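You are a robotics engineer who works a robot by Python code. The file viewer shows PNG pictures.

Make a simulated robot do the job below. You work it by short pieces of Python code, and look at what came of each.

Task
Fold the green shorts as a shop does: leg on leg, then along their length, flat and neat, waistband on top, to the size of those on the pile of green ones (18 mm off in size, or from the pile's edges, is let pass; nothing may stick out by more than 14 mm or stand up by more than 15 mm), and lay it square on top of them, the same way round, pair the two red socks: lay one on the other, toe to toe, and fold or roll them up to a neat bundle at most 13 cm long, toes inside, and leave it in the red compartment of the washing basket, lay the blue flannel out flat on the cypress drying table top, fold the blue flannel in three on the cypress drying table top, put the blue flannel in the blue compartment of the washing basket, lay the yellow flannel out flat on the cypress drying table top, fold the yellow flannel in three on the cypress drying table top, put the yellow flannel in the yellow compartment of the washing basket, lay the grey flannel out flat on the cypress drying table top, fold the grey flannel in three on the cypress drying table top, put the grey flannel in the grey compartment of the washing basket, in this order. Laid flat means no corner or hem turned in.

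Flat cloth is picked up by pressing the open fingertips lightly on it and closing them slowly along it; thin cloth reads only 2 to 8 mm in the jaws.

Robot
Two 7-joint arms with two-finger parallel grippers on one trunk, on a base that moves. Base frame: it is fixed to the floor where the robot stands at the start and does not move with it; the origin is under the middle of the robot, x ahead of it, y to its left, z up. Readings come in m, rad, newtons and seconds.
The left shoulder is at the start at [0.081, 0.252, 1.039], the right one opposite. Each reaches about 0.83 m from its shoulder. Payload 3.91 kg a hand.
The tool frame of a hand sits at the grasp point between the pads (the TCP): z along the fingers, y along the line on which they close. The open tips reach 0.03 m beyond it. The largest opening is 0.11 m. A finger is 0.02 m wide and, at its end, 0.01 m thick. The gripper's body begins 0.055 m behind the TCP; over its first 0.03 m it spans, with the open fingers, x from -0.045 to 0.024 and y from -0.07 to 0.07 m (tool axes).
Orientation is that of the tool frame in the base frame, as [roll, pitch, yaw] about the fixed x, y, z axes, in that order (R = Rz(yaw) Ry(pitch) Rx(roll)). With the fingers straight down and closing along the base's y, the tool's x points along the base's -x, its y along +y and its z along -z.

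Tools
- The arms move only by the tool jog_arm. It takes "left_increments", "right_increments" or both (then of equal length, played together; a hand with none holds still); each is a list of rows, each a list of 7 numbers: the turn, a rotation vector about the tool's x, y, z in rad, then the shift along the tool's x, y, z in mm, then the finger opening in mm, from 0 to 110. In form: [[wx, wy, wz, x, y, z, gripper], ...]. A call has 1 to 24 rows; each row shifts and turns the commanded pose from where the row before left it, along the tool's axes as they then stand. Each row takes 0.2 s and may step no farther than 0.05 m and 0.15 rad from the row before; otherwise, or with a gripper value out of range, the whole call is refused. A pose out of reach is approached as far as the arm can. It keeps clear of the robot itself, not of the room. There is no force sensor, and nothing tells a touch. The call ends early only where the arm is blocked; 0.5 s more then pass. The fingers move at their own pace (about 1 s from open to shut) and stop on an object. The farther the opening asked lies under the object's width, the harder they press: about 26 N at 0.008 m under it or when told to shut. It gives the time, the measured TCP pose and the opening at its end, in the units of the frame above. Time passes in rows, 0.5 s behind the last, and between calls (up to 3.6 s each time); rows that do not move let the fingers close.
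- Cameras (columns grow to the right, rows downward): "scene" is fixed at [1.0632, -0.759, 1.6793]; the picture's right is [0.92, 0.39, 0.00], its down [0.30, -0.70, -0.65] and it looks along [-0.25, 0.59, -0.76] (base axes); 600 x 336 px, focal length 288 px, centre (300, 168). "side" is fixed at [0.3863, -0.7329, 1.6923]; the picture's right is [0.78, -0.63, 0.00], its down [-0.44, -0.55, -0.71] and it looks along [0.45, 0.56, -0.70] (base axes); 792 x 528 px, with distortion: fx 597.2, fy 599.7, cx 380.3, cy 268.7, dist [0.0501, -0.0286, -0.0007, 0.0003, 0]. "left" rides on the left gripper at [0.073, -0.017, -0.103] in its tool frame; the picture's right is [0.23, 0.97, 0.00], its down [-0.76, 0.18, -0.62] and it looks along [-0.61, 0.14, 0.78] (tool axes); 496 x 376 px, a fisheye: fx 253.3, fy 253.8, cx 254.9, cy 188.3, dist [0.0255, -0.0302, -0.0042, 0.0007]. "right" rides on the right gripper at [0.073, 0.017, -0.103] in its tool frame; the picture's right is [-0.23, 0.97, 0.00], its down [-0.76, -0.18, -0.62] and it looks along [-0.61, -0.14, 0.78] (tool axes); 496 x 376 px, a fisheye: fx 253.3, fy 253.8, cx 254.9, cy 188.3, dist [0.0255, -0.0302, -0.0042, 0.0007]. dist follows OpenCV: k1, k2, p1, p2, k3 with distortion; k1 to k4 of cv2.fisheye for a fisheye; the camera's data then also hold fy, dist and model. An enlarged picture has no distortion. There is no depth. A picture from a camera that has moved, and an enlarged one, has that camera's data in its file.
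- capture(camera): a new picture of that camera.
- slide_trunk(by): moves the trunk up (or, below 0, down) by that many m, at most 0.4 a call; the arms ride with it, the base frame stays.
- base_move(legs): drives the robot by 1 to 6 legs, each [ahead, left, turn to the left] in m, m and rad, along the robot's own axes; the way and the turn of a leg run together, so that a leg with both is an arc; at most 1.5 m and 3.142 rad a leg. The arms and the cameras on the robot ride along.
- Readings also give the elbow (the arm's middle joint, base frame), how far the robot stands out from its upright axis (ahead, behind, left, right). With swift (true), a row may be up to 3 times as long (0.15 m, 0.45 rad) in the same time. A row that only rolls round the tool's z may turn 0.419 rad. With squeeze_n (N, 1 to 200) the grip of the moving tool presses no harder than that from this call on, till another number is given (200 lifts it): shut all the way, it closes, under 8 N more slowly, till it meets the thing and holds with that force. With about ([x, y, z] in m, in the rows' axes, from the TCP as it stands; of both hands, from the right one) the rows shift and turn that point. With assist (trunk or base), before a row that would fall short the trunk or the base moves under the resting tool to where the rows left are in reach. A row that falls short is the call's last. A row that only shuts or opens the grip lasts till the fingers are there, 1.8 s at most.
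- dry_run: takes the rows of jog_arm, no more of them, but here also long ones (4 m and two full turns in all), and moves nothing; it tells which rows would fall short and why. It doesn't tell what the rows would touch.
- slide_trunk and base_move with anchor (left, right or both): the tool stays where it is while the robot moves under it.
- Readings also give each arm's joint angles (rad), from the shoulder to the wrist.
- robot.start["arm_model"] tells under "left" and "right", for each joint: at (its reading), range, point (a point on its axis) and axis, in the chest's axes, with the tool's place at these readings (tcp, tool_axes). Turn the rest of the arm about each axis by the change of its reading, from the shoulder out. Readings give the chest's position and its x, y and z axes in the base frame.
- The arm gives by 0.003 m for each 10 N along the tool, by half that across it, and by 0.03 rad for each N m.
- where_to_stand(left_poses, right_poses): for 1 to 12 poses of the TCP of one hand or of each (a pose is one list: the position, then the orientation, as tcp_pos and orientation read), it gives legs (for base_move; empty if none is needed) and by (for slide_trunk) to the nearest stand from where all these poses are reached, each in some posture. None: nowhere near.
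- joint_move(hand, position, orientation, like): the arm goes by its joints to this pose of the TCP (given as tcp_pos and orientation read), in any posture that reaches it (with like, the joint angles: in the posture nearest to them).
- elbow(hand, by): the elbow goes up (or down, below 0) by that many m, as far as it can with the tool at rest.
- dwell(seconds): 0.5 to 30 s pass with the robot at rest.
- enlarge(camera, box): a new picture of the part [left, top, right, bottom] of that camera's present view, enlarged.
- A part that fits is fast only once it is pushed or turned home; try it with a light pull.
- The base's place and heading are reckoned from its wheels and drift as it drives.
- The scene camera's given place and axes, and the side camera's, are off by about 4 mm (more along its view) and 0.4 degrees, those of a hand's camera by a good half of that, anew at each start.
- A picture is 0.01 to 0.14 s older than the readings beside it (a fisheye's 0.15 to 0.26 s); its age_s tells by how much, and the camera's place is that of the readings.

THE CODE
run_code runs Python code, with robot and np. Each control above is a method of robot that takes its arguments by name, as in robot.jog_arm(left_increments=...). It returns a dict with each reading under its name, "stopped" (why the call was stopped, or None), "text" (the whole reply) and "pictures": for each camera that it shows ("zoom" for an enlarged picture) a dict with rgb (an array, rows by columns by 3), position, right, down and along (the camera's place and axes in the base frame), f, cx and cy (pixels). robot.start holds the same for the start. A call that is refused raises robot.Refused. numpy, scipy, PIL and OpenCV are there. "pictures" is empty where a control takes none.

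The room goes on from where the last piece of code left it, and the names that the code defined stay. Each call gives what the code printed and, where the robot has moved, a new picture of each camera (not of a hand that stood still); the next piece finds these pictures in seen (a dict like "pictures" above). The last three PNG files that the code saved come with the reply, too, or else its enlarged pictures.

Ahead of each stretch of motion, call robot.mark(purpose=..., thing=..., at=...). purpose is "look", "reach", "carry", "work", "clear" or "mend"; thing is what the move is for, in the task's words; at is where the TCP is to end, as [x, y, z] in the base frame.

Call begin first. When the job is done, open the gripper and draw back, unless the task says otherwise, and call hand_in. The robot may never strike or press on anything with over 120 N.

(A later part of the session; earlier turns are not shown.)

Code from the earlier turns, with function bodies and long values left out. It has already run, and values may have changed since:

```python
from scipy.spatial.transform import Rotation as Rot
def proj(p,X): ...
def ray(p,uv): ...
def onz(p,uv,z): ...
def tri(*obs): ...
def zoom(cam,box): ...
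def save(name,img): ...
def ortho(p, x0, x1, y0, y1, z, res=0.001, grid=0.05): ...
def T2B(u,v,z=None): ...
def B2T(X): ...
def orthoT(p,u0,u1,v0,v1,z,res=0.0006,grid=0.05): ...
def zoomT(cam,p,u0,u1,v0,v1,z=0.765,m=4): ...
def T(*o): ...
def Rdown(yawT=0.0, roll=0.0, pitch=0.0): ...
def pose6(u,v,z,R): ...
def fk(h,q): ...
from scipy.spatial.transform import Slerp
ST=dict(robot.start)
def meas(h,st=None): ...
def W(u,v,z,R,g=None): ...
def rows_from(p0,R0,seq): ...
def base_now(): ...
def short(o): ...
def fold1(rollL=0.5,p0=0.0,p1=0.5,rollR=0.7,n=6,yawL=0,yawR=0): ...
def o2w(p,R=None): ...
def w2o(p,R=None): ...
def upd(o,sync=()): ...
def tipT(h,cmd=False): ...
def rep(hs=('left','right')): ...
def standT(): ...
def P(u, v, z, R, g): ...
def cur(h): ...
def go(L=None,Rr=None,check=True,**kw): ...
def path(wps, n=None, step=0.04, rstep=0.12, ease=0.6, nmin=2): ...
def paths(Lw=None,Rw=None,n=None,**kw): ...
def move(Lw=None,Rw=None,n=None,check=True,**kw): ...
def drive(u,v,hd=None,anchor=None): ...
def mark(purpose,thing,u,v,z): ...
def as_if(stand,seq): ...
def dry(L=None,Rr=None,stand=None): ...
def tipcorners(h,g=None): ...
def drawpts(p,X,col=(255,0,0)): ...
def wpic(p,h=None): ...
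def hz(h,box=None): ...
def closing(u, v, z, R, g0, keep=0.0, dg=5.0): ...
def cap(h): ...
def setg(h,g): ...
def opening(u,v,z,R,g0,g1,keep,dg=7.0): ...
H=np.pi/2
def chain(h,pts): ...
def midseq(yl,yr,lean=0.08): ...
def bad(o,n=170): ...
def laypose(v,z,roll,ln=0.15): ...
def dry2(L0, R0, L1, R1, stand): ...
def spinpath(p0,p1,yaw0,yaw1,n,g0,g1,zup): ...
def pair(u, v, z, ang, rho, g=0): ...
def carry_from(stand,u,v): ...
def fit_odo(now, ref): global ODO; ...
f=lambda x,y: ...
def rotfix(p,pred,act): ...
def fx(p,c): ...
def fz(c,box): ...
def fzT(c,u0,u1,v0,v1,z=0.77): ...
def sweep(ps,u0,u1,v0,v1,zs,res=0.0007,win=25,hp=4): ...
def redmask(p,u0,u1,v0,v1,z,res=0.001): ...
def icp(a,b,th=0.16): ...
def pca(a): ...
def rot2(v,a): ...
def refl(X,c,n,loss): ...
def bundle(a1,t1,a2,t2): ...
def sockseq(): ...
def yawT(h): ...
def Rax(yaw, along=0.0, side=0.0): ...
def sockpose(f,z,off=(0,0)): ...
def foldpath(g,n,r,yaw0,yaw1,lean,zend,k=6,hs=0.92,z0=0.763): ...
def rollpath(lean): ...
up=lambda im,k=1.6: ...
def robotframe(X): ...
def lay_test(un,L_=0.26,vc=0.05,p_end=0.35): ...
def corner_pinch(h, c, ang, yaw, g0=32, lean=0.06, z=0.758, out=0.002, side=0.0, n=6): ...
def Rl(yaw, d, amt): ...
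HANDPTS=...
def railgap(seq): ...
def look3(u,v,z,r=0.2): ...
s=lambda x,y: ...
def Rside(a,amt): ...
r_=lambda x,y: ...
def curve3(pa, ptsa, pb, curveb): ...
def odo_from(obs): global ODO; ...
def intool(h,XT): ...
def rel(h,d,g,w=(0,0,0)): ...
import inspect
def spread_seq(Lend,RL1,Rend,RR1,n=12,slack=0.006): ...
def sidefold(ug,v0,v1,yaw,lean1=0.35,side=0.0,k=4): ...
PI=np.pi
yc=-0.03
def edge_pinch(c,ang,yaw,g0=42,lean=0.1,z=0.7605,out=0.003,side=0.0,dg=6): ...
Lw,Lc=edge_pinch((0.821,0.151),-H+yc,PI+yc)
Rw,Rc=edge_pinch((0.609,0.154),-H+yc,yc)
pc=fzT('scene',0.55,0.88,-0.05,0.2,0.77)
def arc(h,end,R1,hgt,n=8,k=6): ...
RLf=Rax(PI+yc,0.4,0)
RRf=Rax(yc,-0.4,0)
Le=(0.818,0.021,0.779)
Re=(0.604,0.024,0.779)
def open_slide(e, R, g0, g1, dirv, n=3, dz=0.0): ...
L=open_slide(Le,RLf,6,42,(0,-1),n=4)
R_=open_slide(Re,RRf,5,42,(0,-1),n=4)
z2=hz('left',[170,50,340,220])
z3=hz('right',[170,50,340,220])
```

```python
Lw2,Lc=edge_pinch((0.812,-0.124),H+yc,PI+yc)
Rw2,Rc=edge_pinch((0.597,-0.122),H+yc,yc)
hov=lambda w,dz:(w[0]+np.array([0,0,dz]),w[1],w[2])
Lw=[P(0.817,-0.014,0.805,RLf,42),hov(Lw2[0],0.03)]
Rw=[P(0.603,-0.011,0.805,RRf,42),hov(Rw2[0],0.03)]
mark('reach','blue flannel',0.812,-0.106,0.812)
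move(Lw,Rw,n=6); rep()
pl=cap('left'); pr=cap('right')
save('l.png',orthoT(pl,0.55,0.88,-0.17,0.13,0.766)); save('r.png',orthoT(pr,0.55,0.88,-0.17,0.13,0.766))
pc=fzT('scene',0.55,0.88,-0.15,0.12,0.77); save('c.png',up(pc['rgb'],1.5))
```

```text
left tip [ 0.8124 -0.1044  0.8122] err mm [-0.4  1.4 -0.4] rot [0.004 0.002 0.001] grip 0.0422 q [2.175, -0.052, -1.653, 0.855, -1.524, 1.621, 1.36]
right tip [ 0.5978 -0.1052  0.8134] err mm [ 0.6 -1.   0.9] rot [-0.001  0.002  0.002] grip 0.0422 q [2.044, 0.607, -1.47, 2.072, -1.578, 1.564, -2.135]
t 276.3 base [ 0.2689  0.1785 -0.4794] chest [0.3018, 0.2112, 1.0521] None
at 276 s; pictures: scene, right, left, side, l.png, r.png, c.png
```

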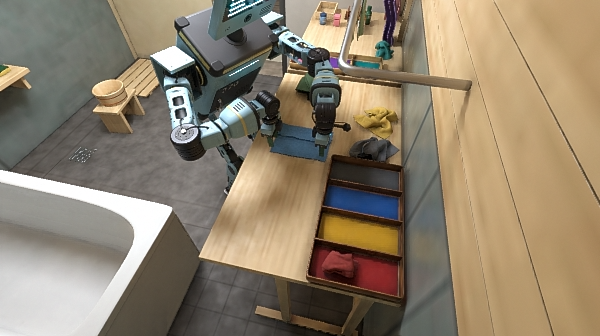

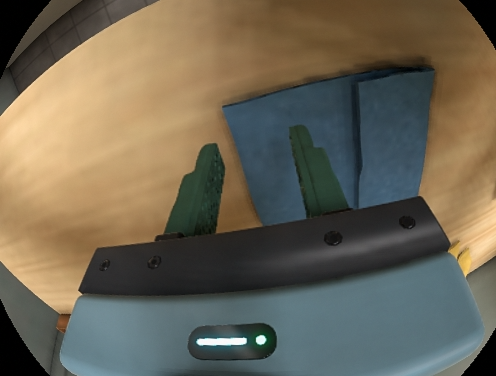

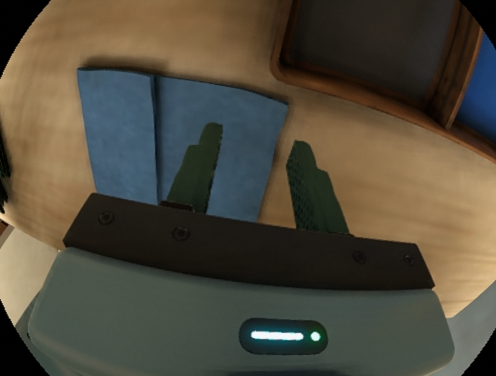

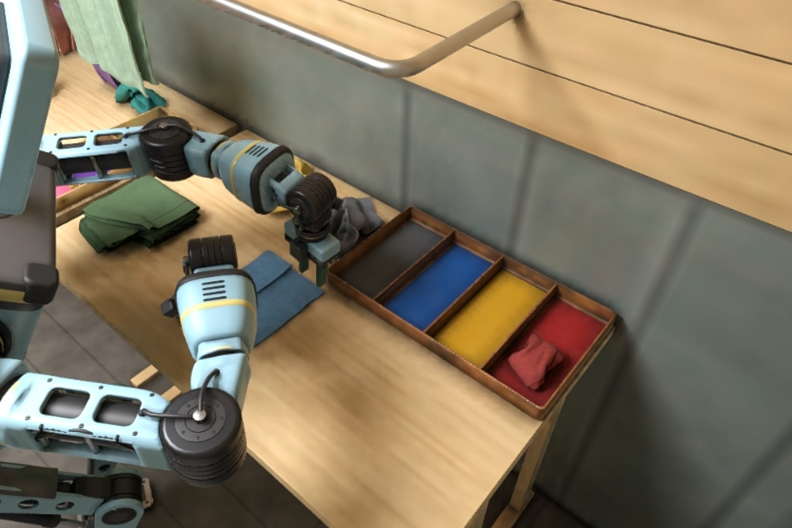

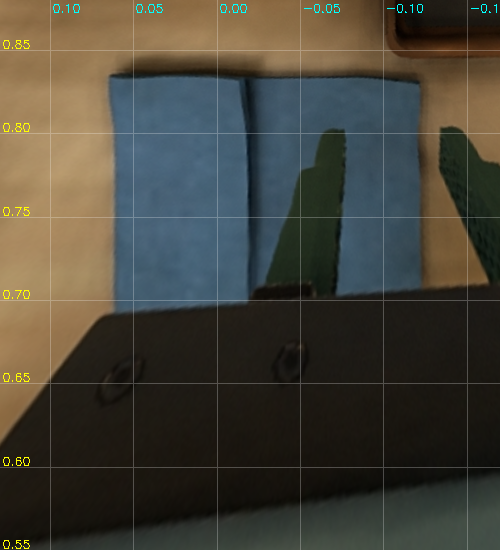

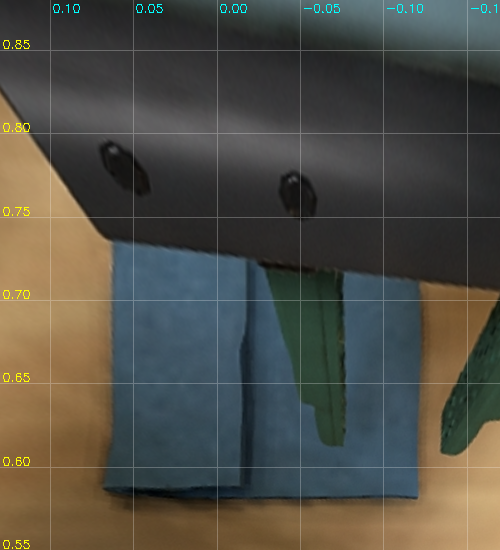

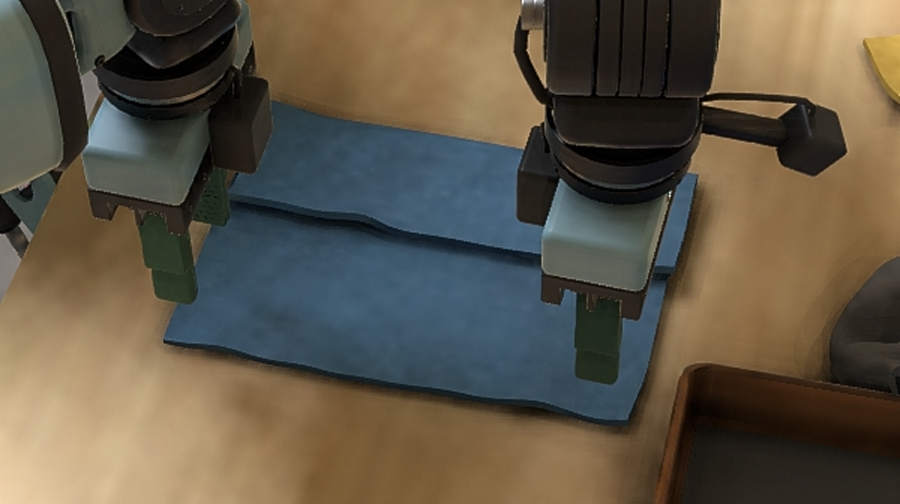

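```python
yc=-0.01
Lw,Lc=edge_pinch((0.815,-0.121),H+yc,PI+yc)
Rw,Rc=edge_pinch((0.597,-0.120),H+yc,yc)
mark('reach','blue flannel',0.815,-0.103,0.7605)
L,R_=paths(Lw[1:],Rw[1:],n=3)
go(L+Lc,R_+Rc); rep()
assert ST['left_grip_width']>0.002 and ST['right_grip_width']>0.002
RLf=Rax(PI+yc,-0.4,0); RRf=Rax(yc,0.33,0)
Le=(0.817,0.019,0.785); Re=(0.601,0.022,0.785)
L,R_=paths(arc('left',Le,RLf,0.044),arc('right',Re,RRf,0.044),n=9)
Lo=open_slide(Le,RLf,6,42,(0,1),n=4); Ro=open_slide(Re,RRf,5,42,(0,1),n=4)
print(bad(dry(L+Lo,R_+Ro)))
mark('work','blue flannel',*Le)
go(L,R_); rep()
mark('clear','blue flannel',0.817,0.036,0.79)
go(Lo,Ro); rep()
z2=hz('left',[170,50,340,220]); save('l.png',z2['rgb'])
z3=hz('right',[170,50,340,220]); save('r.png',z3['rgb'])
save('c0.png',up(fzT('scene',0.55,0.88,-0.1,0.15,0.77)['rgb'],1.5))
```

```text
left tip [ 0.8157 -0.0825  0.7634] err mm [-0.1  1.6  1.1] rot [ 0.    -0.003  0.001] grip 0.0064 q [2.105, 0.03, -1.686, 0.974, -1.564, 1.545, 1.417]
right tip [ 0.5974 -0.0832  0.7636] err mm [ 0.1 -0.   1.3] rot [-0.003  0.002 -0.002] grip 0.0065 q [1.953, 0.553, -1.531, 2.061, -1.702, 1.51, -2.112]
t 278.8 base [ 0.2689  0.1785 -0.4794] chest [0.3018, 0.2113, 1.0522] None
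{}
left tip [0.818  0.0195 0.7839] err mm [ 0.9  0.8 -1.1] rot [-0.001 -0.001 -0.   ] grip 0.0061 q [2.044, 0.714, -1.581, 1.791, -1.665, 1.107, 1.552]
right tip [0.6009 0.0234 0.7841] err mm [-0.5  1.3 -0.9] rot [ 0.    -0.004  0.   ] grip 0.0061 q [2.229, -0.037, -1.77, 1.901, -1.606, 1.686, -1.681]
t 281.2 base [ 0.2689  0.1785 -0.4794] chest [0.3018, 0.2114, 1.0518] None
left tip [0.8171 0.0358 0.7909] err mm [-0.   0.3  1.7] rot [-0.001 -0.002  0.001] grip 0.0423 q [2.049, 0.763, -1.573, 1.833, -1.656, 1.117, 1.543]
right tip [0.6011 0.0412 0.7899] err mm [-0.3  1.7  1.3] rot [-0.    -0.002  0.   ] grip 0.0424 q [2.231, -0.082, -1.754, 1.871, -1.588, 1.698, -1.667]
t 282.5 base [ 0.2689  0.1785 -0.4794] chest [0.3018, 0.2114, 1.0519] None
at 282 s; pictures: scene, right, left, side, l.png, r.png, c0.png
```

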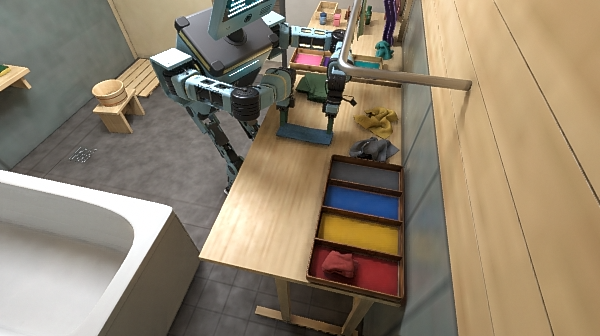

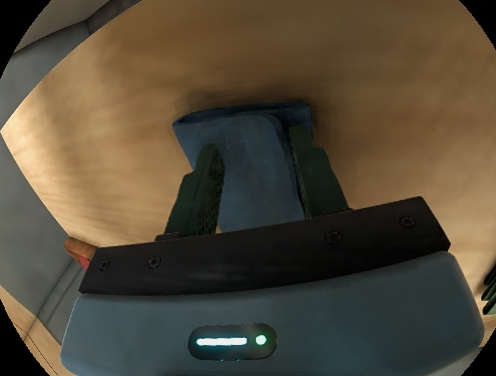

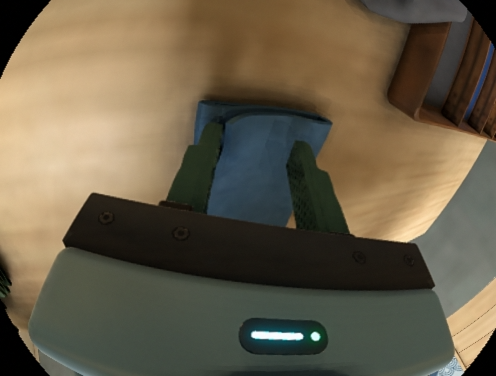

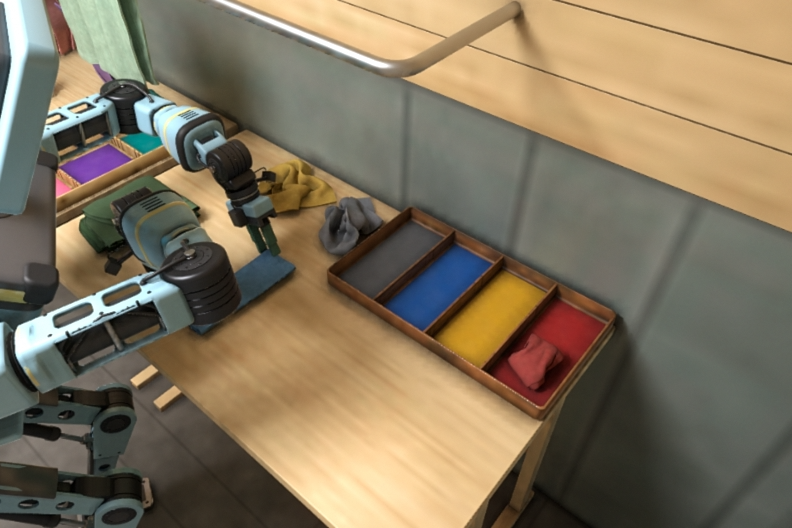

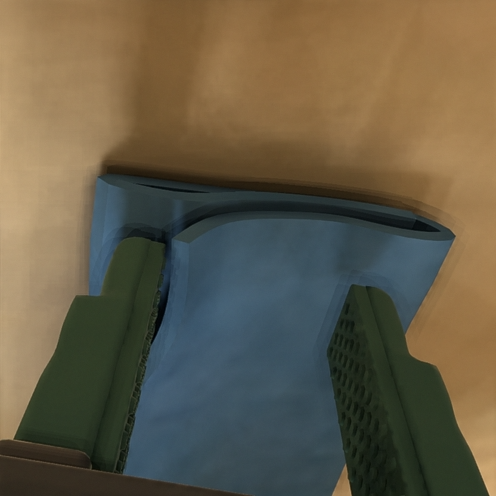

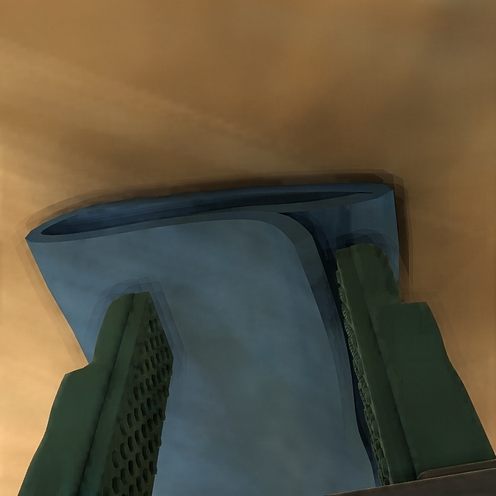

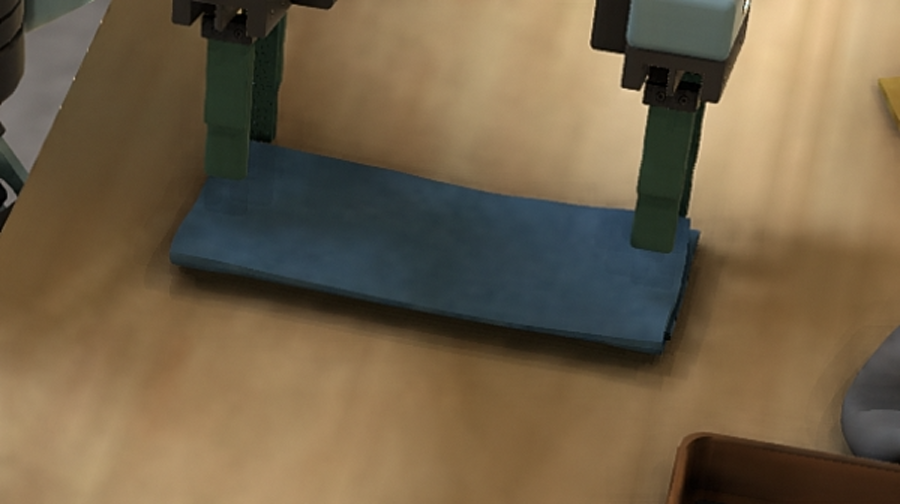

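```python
Lw=[P(0.816,0.052,0.815,RLf,46),P(0.79,0.05,0.85,Rax(PI,-0.2,0.25),52)]
Rw=[P(0.601,0.055,0.815,RRf,46),P(0.625,0.05,0.85,Rax(0,0.2,-0.1),52)]
print(bad(dry(*paths(Lw,Rw,n=5))))
mark('clear','blue flannel',0.79,0.05,0.85)
move(Lw,Rw,n=5); upd(robot.dwell(seconds=1.0)); rep()
pl=cap('left'); pr=cap('right')
save('l.png',np.hstack([orthoT(pl,0.55,0.88,-0.1,0.13,0.775),orthoT(pr,0.55,0.88,-0.1,0.13,0.775)]))
pc=fzT('scene',0.57,0.85,-0.05,0.08,0.77); save('c.png',up(pc['rgb'],1.5))
ps=fzT('side',0.57,0.85,-0.05,0.08,0.77); save('s.png',ps['rgb'])
for s_ in (0.15,0.25,0.35,0.45):
    p_,R__,_=P(1.0725,-0.29,0.78,Rax(PI,-0.1,s_),0); X=B2T(p_+HANDPTS@R__.T); print(s_,X[:,0].max().round(3))
```

```text
{}
left tip [0.7922 0.0506 0.8509] err mm [2.2 1.  0.9] rot [ 0.001  0.006 -0.   ] grip 0.0511 q [2.246, 0.674, -1.625, 2.021, -1.794, 1.415, 1.852]
right tip [0.6254 0.0505 0.8523] err mm [0.4 0.5 2.3] rot [ 0.003  0.003 -0.   ] grip 0.0524 q [2.293, -0.012, -1.607, 1.902, -1.578, 1.672, -1.717]
t 285.2 base [ 0.2689  0.1785 -0.4794] chest [0.3015, 0.211, 1.0529] None
0.15 1.149
0.25 1.133
0.35 1.116
0.45 1.098
at 285 s; pictures: scene, right, left, side, l.png, c.png, s.png
```

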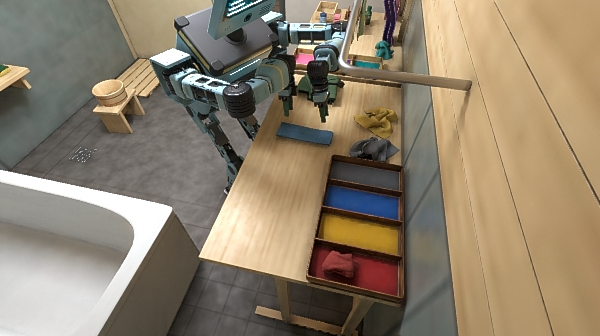

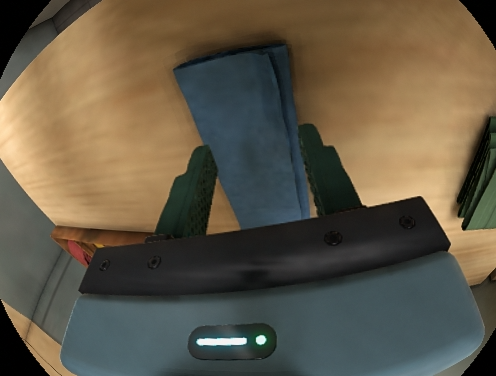

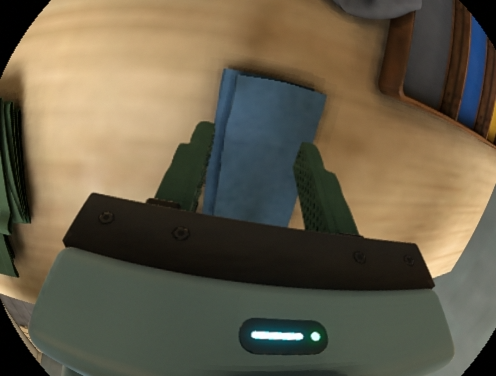

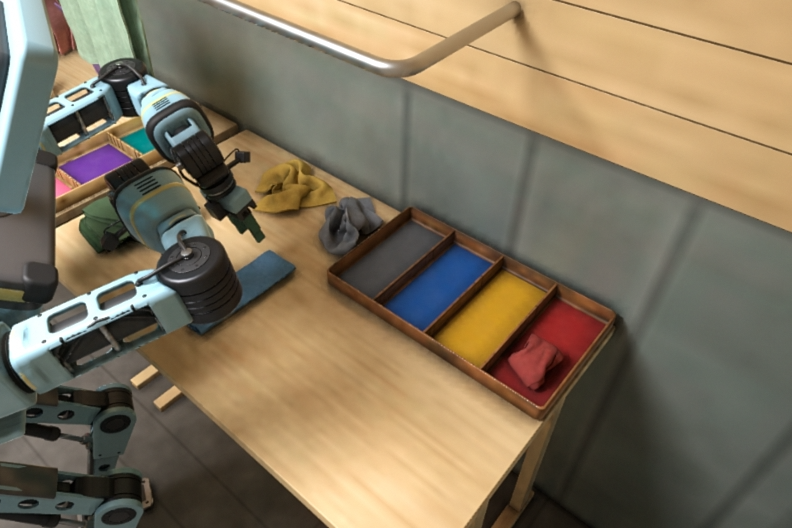

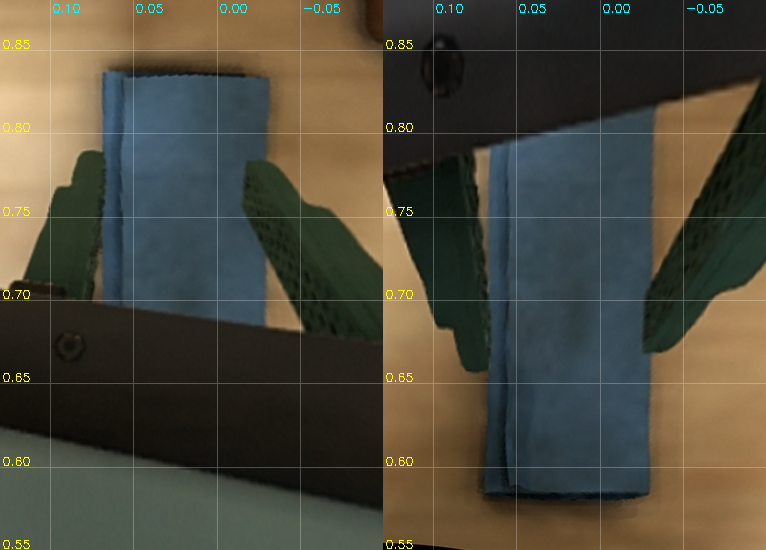

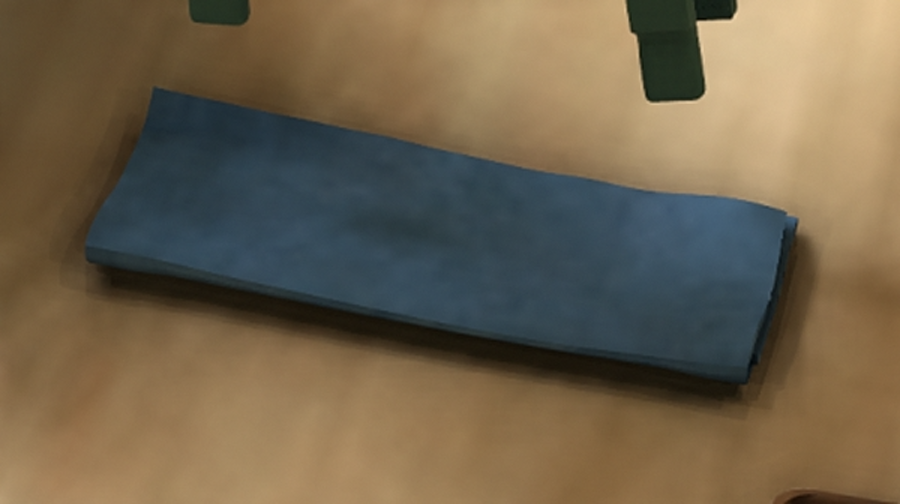

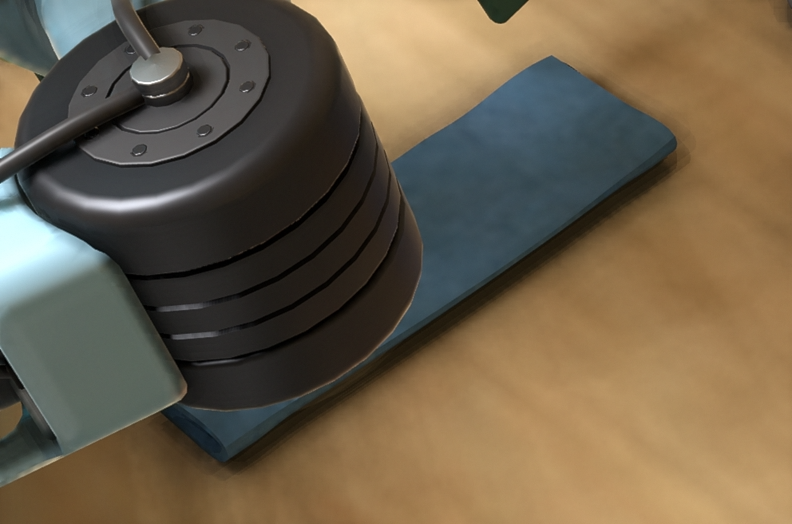

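```python
def stowposes(vc,sl=0.38,sr=0.25,half=0.08,uc=0.992,al=0.15):
    L=[P(uc+half,vc-0.02,0.86,Rax(PI,-al,sl),0),P(uc+half,vc-0.02,0.82,Rax(PI,-al,sl),0),P(uc+half,vc+0.015,0.785,Rax(PI,-al,sl),0)]
    R_=[P(uc-half,vc-0.02,0.86,Rax(0,al,-sr),0),P(uc-half,vc-0.02,0.82,Rax(0,al,-sr),0),P(uc-half,vc+0.015,0.785,Rax(0,al,-sr),0)]
    return L,R_
for name,vc_,stands in (('blue',-0.304,[(0.33,0.05,-0.5),(0.35,0.0,-0.5),(0.35,-0.03,-0.6),(0.37,0.03,-0.65)]),('yellow',-0.434,[(0.36,-0.08,-0.6),(0.37,-0.07,-0.75),(0.39,-0.05,-0.8)]),('grey',-0.175,[(0.33,0.15,-0.5),(0.35,0.1,-0.5)])):
    for st in stands:
        print(name,st,bad(dry(*stowposes(vc_),stand=st),130))
```

```text
blue (0.33, 0.05, -0.5) {'left ': 'row 1, 2, 3 (row 1: the arm is stretched; short by 0.062 m and 0.017 rad; no clear posture reaches the last pose from here; it doe'}
blue (0.35, 0.0, -0.5) {'left ': 'row 1, 2 (row 1: the arm is stretched; short by 0.009 m and 0.0 rad; another posture of the arm reaches the last pose; with assist'}
blue (0.35, -0.03, -0.6) {}
blue (0.37, 0.03, -0.65) {}
yellow (0.36, -0.08, -0.6) {'left ': 'row 1, 2 (row 1: the arm is stretched; short by 0.014 m and 0.017 rad; another posture of the arm reaches the last pose; with assi'}
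yellow (0.37, -0.07, -0.75) {}
yellow (0.39, -0.05, -0.8) {}
grey (0.33, 0.15, -0.5) {'left ': 'row 1, 2, 3 (row 1: the arm is stretched; short by 0.041 m and 0.017 rad; the last pose is in reach with the trunk moved by -0.1 m'}
grey (0.35, 0.1, -0.5) {}
at 285 s; pictures: scene, side
```

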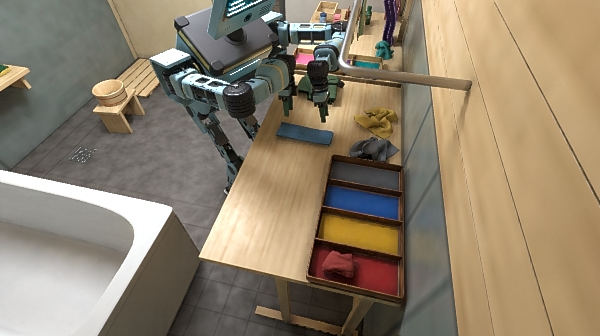

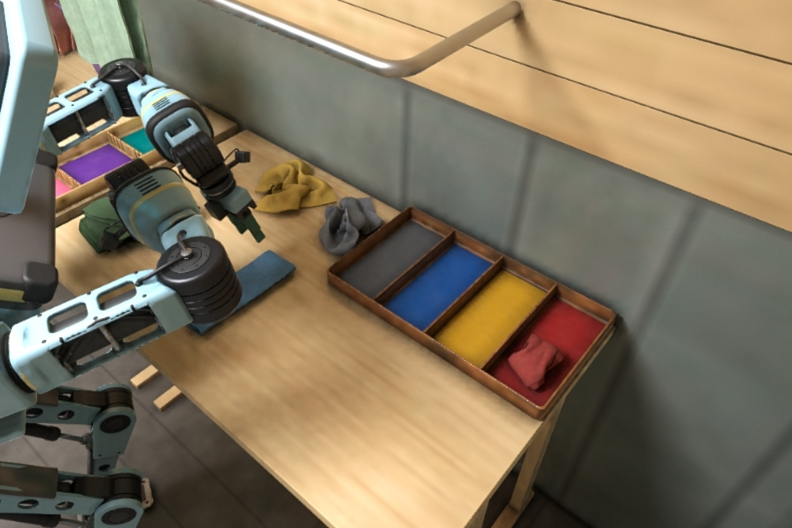

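```python
Lw,Lc=edge_pinch((0.790,0.066),-H,PI,g0=54,lean=0.18,z=0.769,side=0.28,dg=7)
Rw,Rc=edge_pinch((0.628,0.067),-H,0.0,g0=54,lean=0.18,z=0.7678,side=-0.15,dg=7)
def closing_to(w,g0,gw,keep,dg=7):
    # like closing, for a thing about gw mm thick
    p,R,_=w; out=[]
    for g in list(np.linspace(g0,gw,int(np.ceil((g0-gw)/dg))+1)[1:])+[gw-9,0,0]:
        out.append((p+keep*R[:,1]*(g0-max(g,gw))/2000+np.array([0,0,-0.0004*(g<gw)*(len(out)%2)]),R,float(max(g,0))))
    return out
Lc=closing_to(Lw[1],54,19,1); Rc=closing_to(Rw[1],54,19,-1)
print(B2T(Lc[-1][0]+0.03*Lc[-1][1][:,2]),B2T(Rc[-1][0]+0.03*Rc[-1][1][:,2]))
L,R_=paths(Lw,Rw,n=5)
print(bad(dry(L+Lc,R_+Rc)))
mark('reach','blue flannel',0.79,0.025,0.772)
go(L+Lc,R_+Rc); rep()
z2=hz('left',[170,50,340,220]); save('l.png',z2['rgb'])
z3=hz('right',[170,50,340,220]); save('r.png',z3['rgb'])
pc=fzT('scene',0.57,0.85,-0.05,0.08,0.77); save('c.png',up(pc['rgb'],1.5))
```

```text
[0.7896 0.0248 0.7717] [0.6278 0.0258 0.7705]
{}
left tip [0.7881 0.0264 0.774 ] err mm [-1.8  1.2  2.3] rot [ 0.002 -0.001 -0.002] grip 0.0124 q [2.131, 0.567, -1.717, 1.948, -1.979, 1.349, 1.927]
right tip [0.6279 0.0267 0.7713] err mm [-0.1  0.9  0.8] rot [ 0.    -0.002 -0.003] grip 0.0112 q [2.183, 0.058, -1.759, 1.965, -1.792, 1.548, -1.693]
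t 288.8 base [ 0.2689  0.1785 -0.4794] chest [0.2991, 0.2126, 1.0505] None
at 289 s; pictures: scene, right, left, side, l.png, r.png, c.png
```

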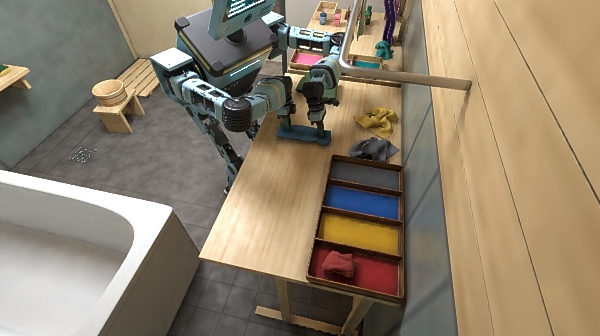

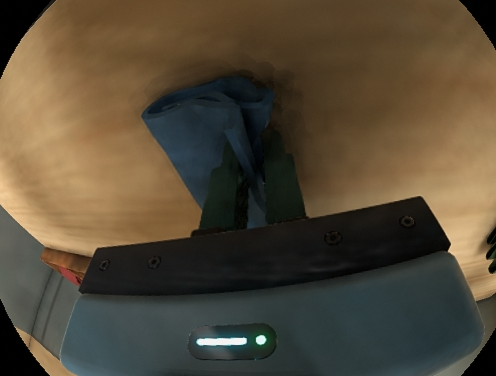

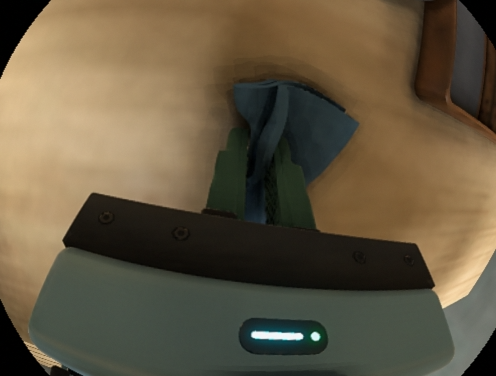

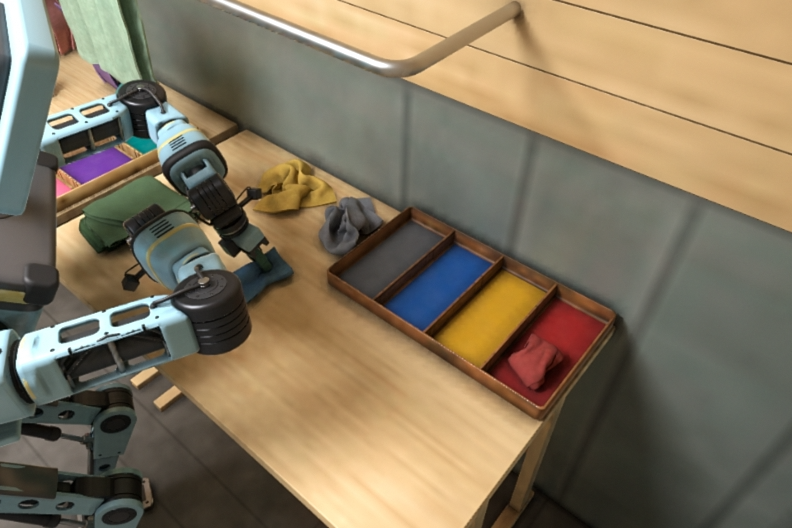

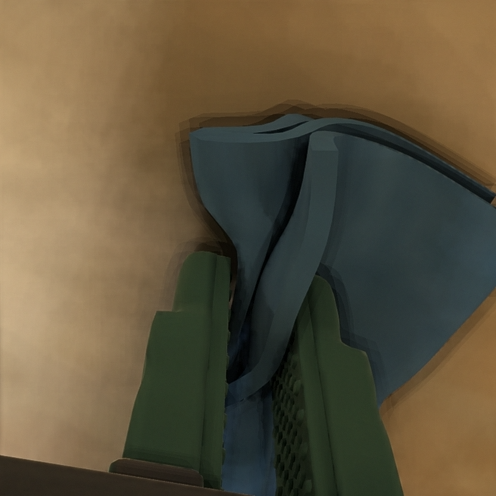

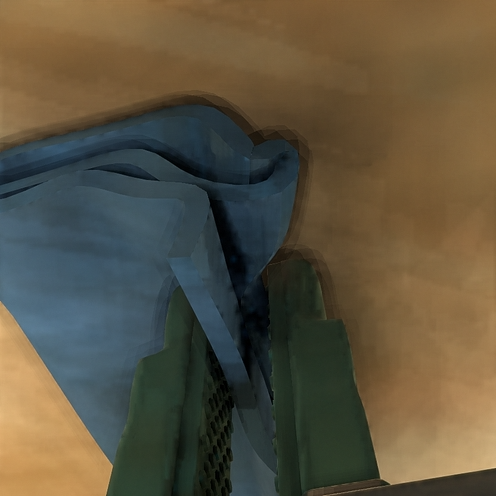

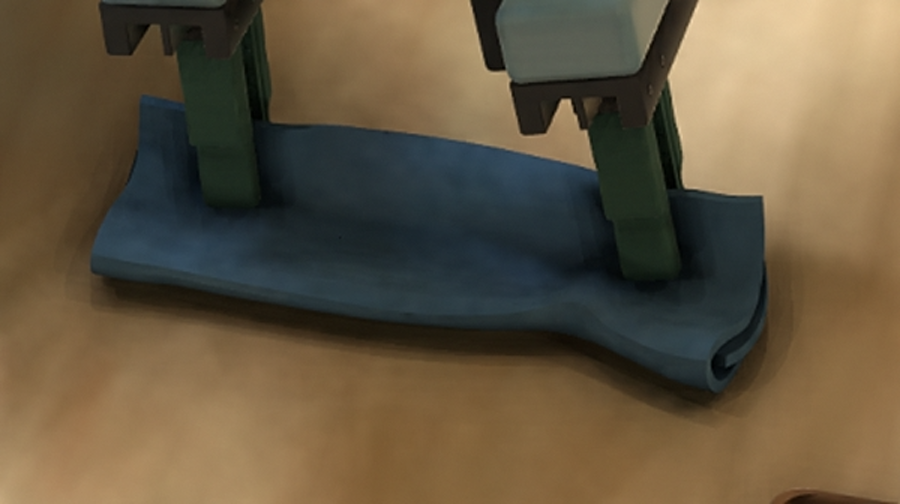

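```python
RLc=Rax(PI,-0.1,0.32); RRc=Rax(0,0.1,-0.2)
Lw=[P(0.792,0.02,0.81,cur('left')[1],0),P(0.83,0.005,0.895,RLc,0)]
Rw=[P(0.631,0.021,0.809,cur('right')[1],0),P(0.670,0.006,0.895,RRc,0)]
mark('carry','blue flannel',0.83,0.005,0.895)
move(Lw,Rw,n=6); rep()
z2=hz('left',[140,20,370,250]); save('l.png',z2['rgb'])
z3=hz('right',[140,20,370,250]); save('r.png',z3['rgb'])
pc=fzT('scene',0.60,0.9,-0.05,0.08,0.86); save('c.png',up(pc['rgb'],1.5))
```

```text
left tip [0.8309 0.0051 0.8939] err mm [ 0.9  0.2 -1.1] rot [ 0.002 -0.    -0.   ] grip 0.0113 q [2.33, 0.476, -1.611, 1.731, -1.742, 1.539, 1.738]
right tip [0.6715 0.0061 0.8952] err mm [1.5 0.5 0.2] rot [-0.005  0.003  0.004] grip 0.0111 q [2.349, 0.154, -1.545, 1.88, -1.592, 1.6, -1.902]
t 290.5 base [ 0.2689  0.1785 -0.4794] chest [0.3, 0.2111, 1.0515] None
at 291 s; pictures: scene, right, left, side, l.png, r.png, c.png
```

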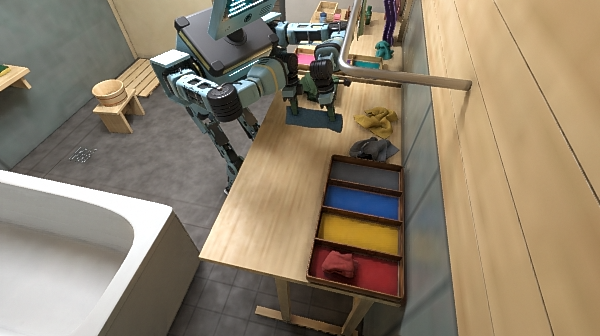

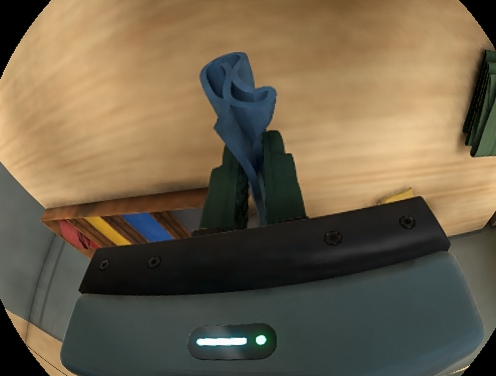

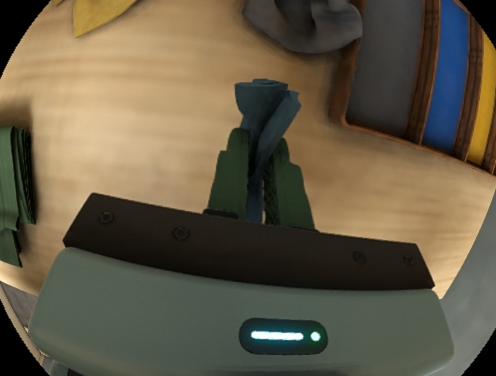

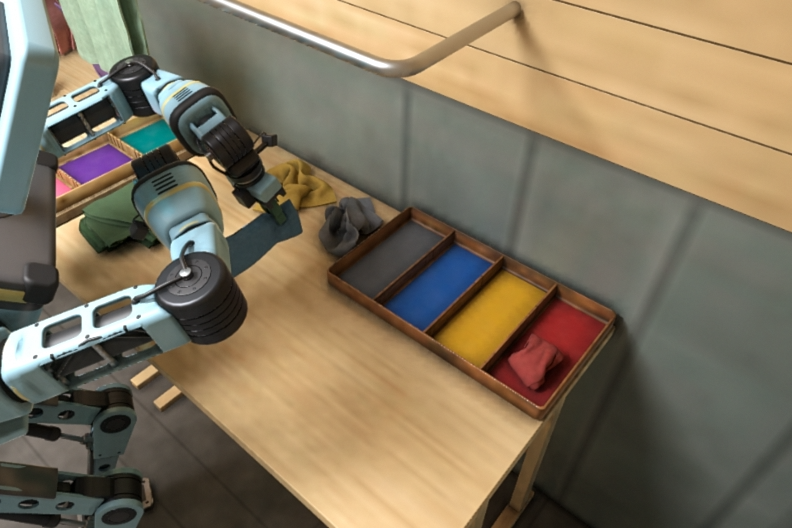

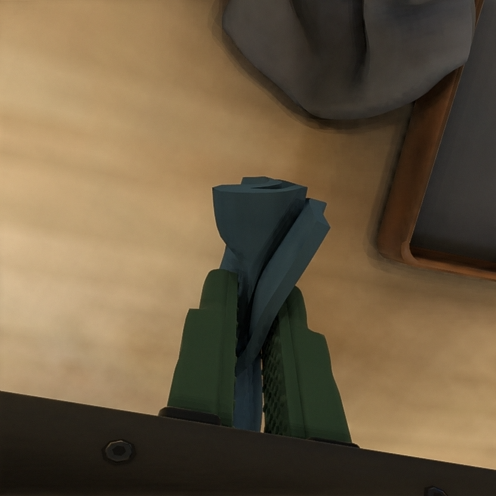

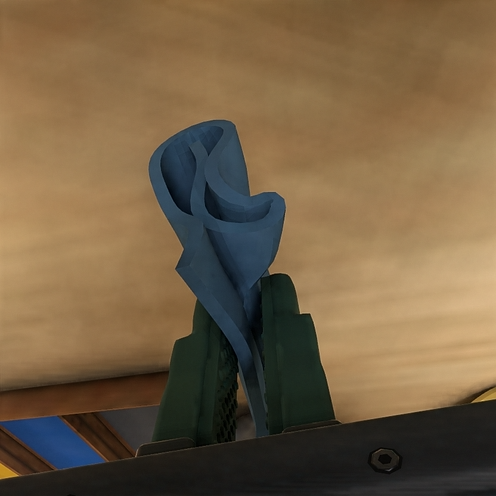

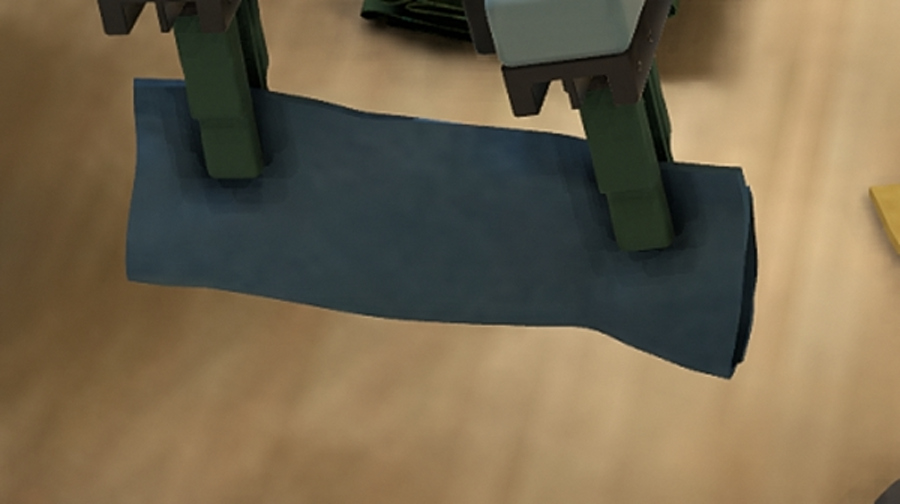

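```python
mark('carry','blue flannel',0.886,-0.27,0.895)
drive(0.35,-0.03,-0.6); rep()
pl=cap('left'); pr=cap('right')
save('l.png',orthoT(pl,0.8,1.17,-0.55,-0.07,0.80))
save('s.png',orthoT(fzT('scene',0.8,1.17,-0.55,-0.07,0.80),0.8,1.17,-0.55,-0.07,0.80))
```

```text
left tip [ 0.8912 -0.2645  0.8928] err mm [0. 0. 0.] rot [0. 0. 0.] grip 0.0113 q [2.33, 0.475, -1.611, 1.731, -1.742, 1.541, 1.742]
right tip [ 0.7305 -0.2451  0.8963] err mm [0. 0. 0.] rot [0. 0. 0.] grip 0.0109 q [2.349, 0.154, -1.543, 1.88, -1.592, 1.6, -1.904]
t 293.4 base [ 0.3493 -0.0285 -0.5974] chest [0.4218, 0.0201, 1.0524] None
at 294 s; pictures: scene, right, left, side, l.png, s.png
```

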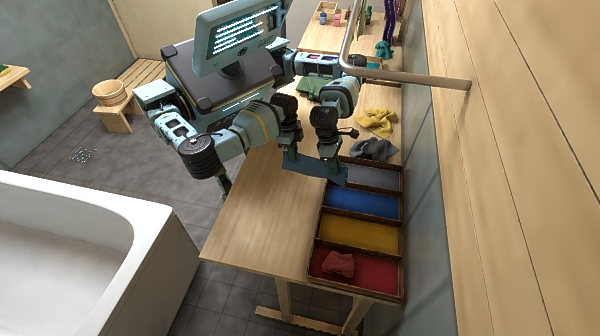

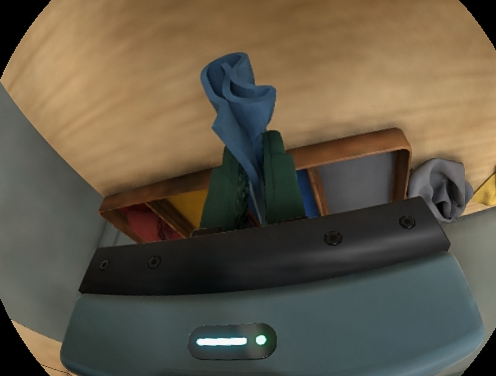

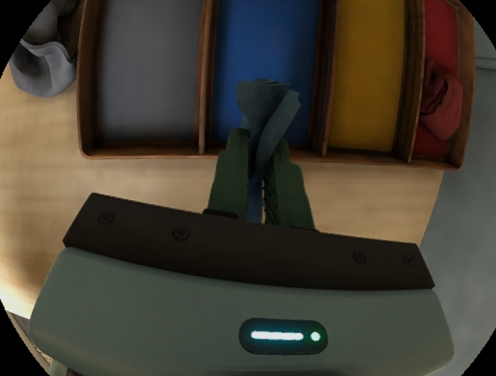

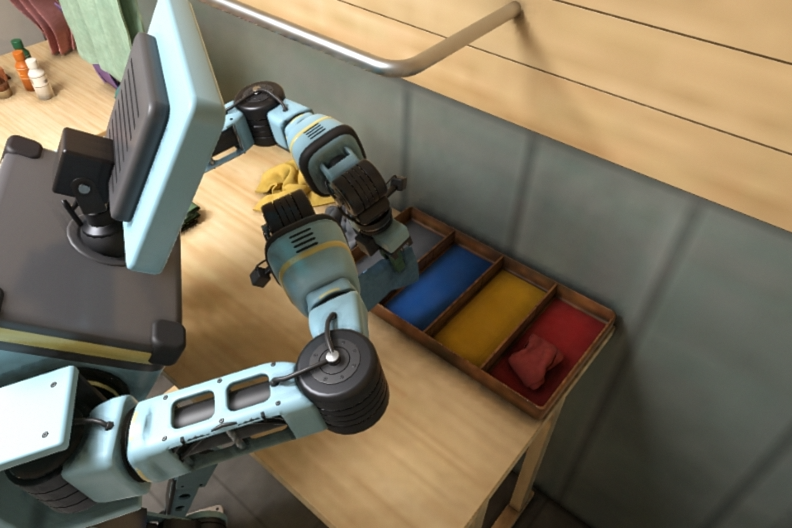

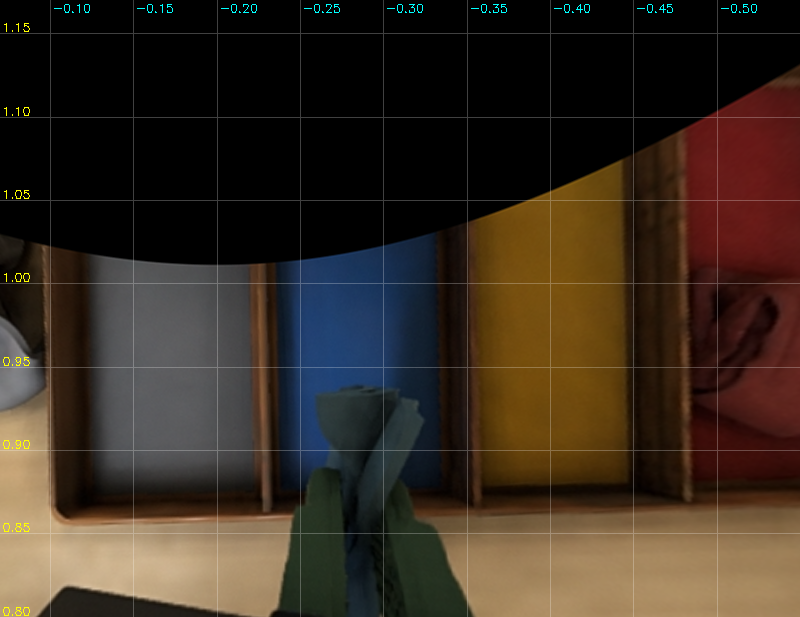

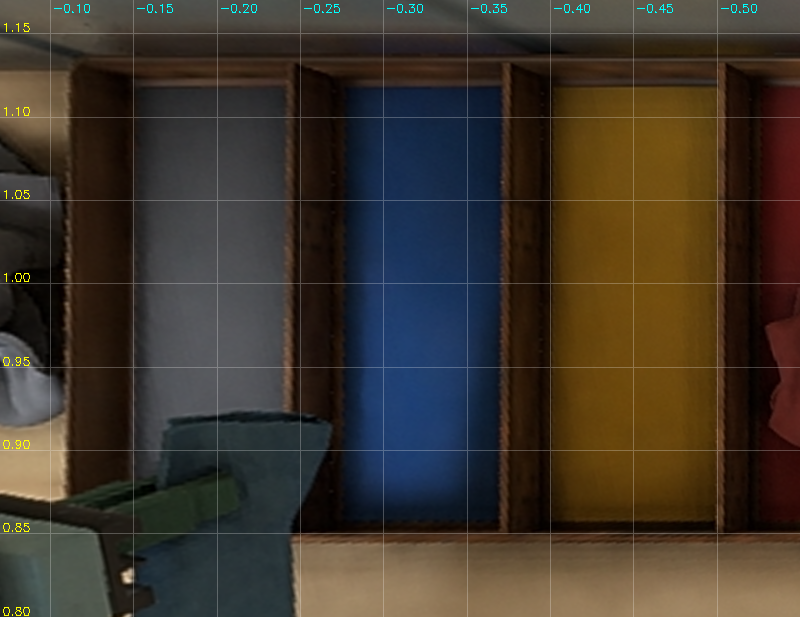

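```python
fit_odo([(0.857,-0.229,0),(0.860,-0.358,0),(0.865,-0.488,0),(1.01,-0.2245,0),(1.02,-0.353,0)],[(0.846,-0.240,0),(0.846,-0.370,0),(0.846,-0.500,0),(0.999,-0.240,0),(1.006,-0.370,0)])
rep()
z1=fzT('scene',0.68,0.95,-0.33,-0.2,0.89)
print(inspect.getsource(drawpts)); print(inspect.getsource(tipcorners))
```

```text
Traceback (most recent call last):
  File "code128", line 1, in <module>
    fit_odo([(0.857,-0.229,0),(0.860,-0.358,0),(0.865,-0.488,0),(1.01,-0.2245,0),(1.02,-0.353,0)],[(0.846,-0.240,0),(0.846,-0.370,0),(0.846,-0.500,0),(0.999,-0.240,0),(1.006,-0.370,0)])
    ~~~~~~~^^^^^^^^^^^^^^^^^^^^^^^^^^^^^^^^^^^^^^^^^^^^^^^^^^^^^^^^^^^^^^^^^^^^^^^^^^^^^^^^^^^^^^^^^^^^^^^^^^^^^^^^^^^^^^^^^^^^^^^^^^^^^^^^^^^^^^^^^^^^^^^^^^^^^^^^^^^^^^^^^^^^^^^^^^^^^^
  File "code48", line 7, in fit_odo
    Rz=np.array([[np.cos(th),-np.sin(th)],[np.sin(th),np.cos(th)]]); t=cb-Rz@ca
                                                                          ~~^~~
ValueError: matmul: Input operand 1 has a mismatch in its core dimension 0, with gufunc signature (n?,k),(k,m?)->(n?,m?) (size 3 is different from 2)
at 294 s; pictures: none, as the robot has not moved
```

```python
fit_odo([(0.857,-0.229),(0.860,-0.358),(0.865,-0.488),(1.01,-0.2245),(1.02,-0.353)],[(0.846,-0.240),(0.846,-0.370),(0.846,-0.500),(0.999,-0.240),(1.006,-0.370)])
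rep()
z1=fzT('scene',0.68,0.95,-0.33,-0.2,0.89)
im=z1['rgb'].copy()
import cv2
for h in ('left','right'):
    for q in np.atleast_2d(proj(z1,np.array(tipcorners(h)))): cv2.circle(im,(int(round(q[0])),int(round(q[1]))),1,(255,0,0),-1)
save('c.png',up(im,1.6))
```

```text
turn -0.02967659443253298 resid [[0.3, -0.5], [-0.6, 0.2], [0.5, 0.4], [0.4, -0.6], [-0.6, 0.5]]
ODO [-0.0221  0.017  -0.0621]
left tip [ 0.8794 -0.2771  0.8928] err mm [0. 0. 0.] rot [0. 0. 0.] grip 0.0113 q [2.33, 0.475, -1.611, 1.731, -1.742, 1.541, 1.742]
right tip [ 0.7193 -0.253   0.8963] err mm [0. 0. 0.] rot [0. 0. 0.] grip 0.0109 q [2.349, 0.154, -1.543, 1.88, -1.592, 1.6, -1.904]
t 293.4 base [ 0.3448 -0.0252 -0.6271] chest [0.4218, 0.0201, 1.0524] None
at 294 s; pictures: c.png
```

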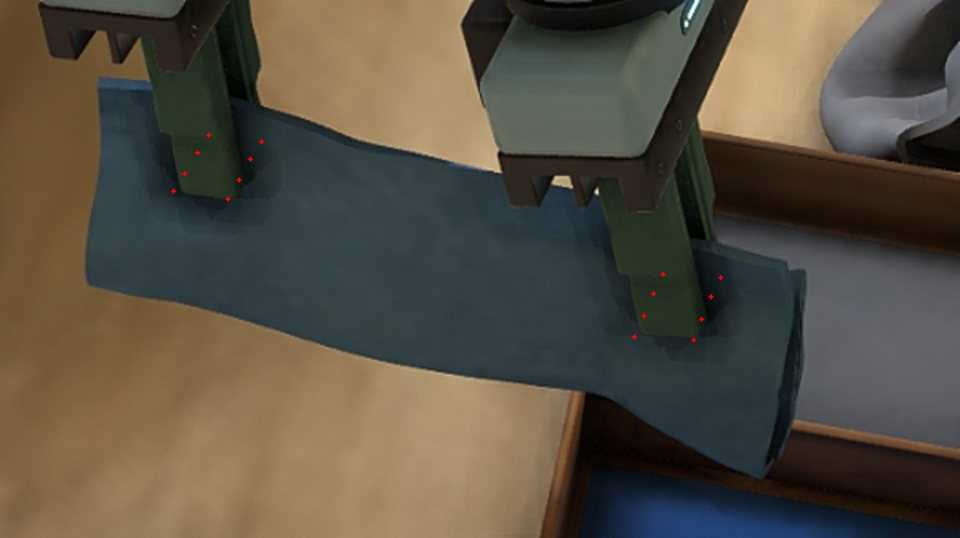

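```python
def stowpath(vc,uc=0.988,half=0.08,sl=0.38,sr=0.25,gripv=0.002):
    Lw=[P(uc+half-0.025,vc-0.028,0.875,Rax(PI,-0.1,sl),0),P(uc+half,vc-0.033,0.835,Rax(PI,-0.12,sl),0),P(uc+half,vc-0.024,0.808,Rax(PI,-0.16,sl),0),P(uc+half,vc+gripv,0.787,Rax(PI,-0.2,sl),0)]
    Rw=[P(uc-half-0.025,vc-0.028,0.875,Rax(0,0.1,-sr),0),P(uc-half,vc-0.033,0.834,Rax(0,0.12,-sr),0),P(uc-half,vc-0.024,0.807,Rax(0,0.16,-sr),0),P(uc-half,vc+gripv,0.786,Rax(0,0.2,-sr),0)]
    return Lw,Rw
Lw,Rw=stowpath(-0.305)
L,R_=paths(Lw[:2],Rw[:2],n=8); L+=path(Lw[1:],n=5,ease=0.3); R_+=path(Rw[1:],n=5,ease=0.3)
print(bad(dry(L,R_)), max(B2T(p+HANDPTS@R.T)[:,0].max() for p,R,g in L))
mark('carry','blue flannel',1.068,-0.303,0.787)
go(L,R_); rep()
z2=hz('left',[140,20,370,250]); save('l.png',z2['rgb'])
z3=hz('right',[140,20,370,250]); save('r.png',z3['rgb'])
pc=fzT('scene',0.84,1.14,-0.38,-0.23,0.79); save('c.png',up(pc['rgb'],1.5))
```

```text
{} 1.1069356742979768
left tip [ 1.0663 -0.3029  0.7884] err mm [-1.8 -0.3  1.3] rot [-0.    -0.004 -0.001] grip 0.0112 q [2.103, 0.391, -1.646, 1.061, -1.904, 1.176, 1.381]
right tip [ 0.9095 -0.3044  0.7862] err mm [ 1.8 -1.1  0.2] rot [ 0.003 -0.003 -0.004] grip 0.0107 q [2.135, -0.188, -1.702, 0.972, -1.82, 1.346, -2.553]
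t 296.6 base [ 0.3449 -0.0254 -0.6271] chest [0.4218, 0.02, 1.0524] None
at 297 s; pictures: scene, right, left, side, l.png, r.png, c.png
```

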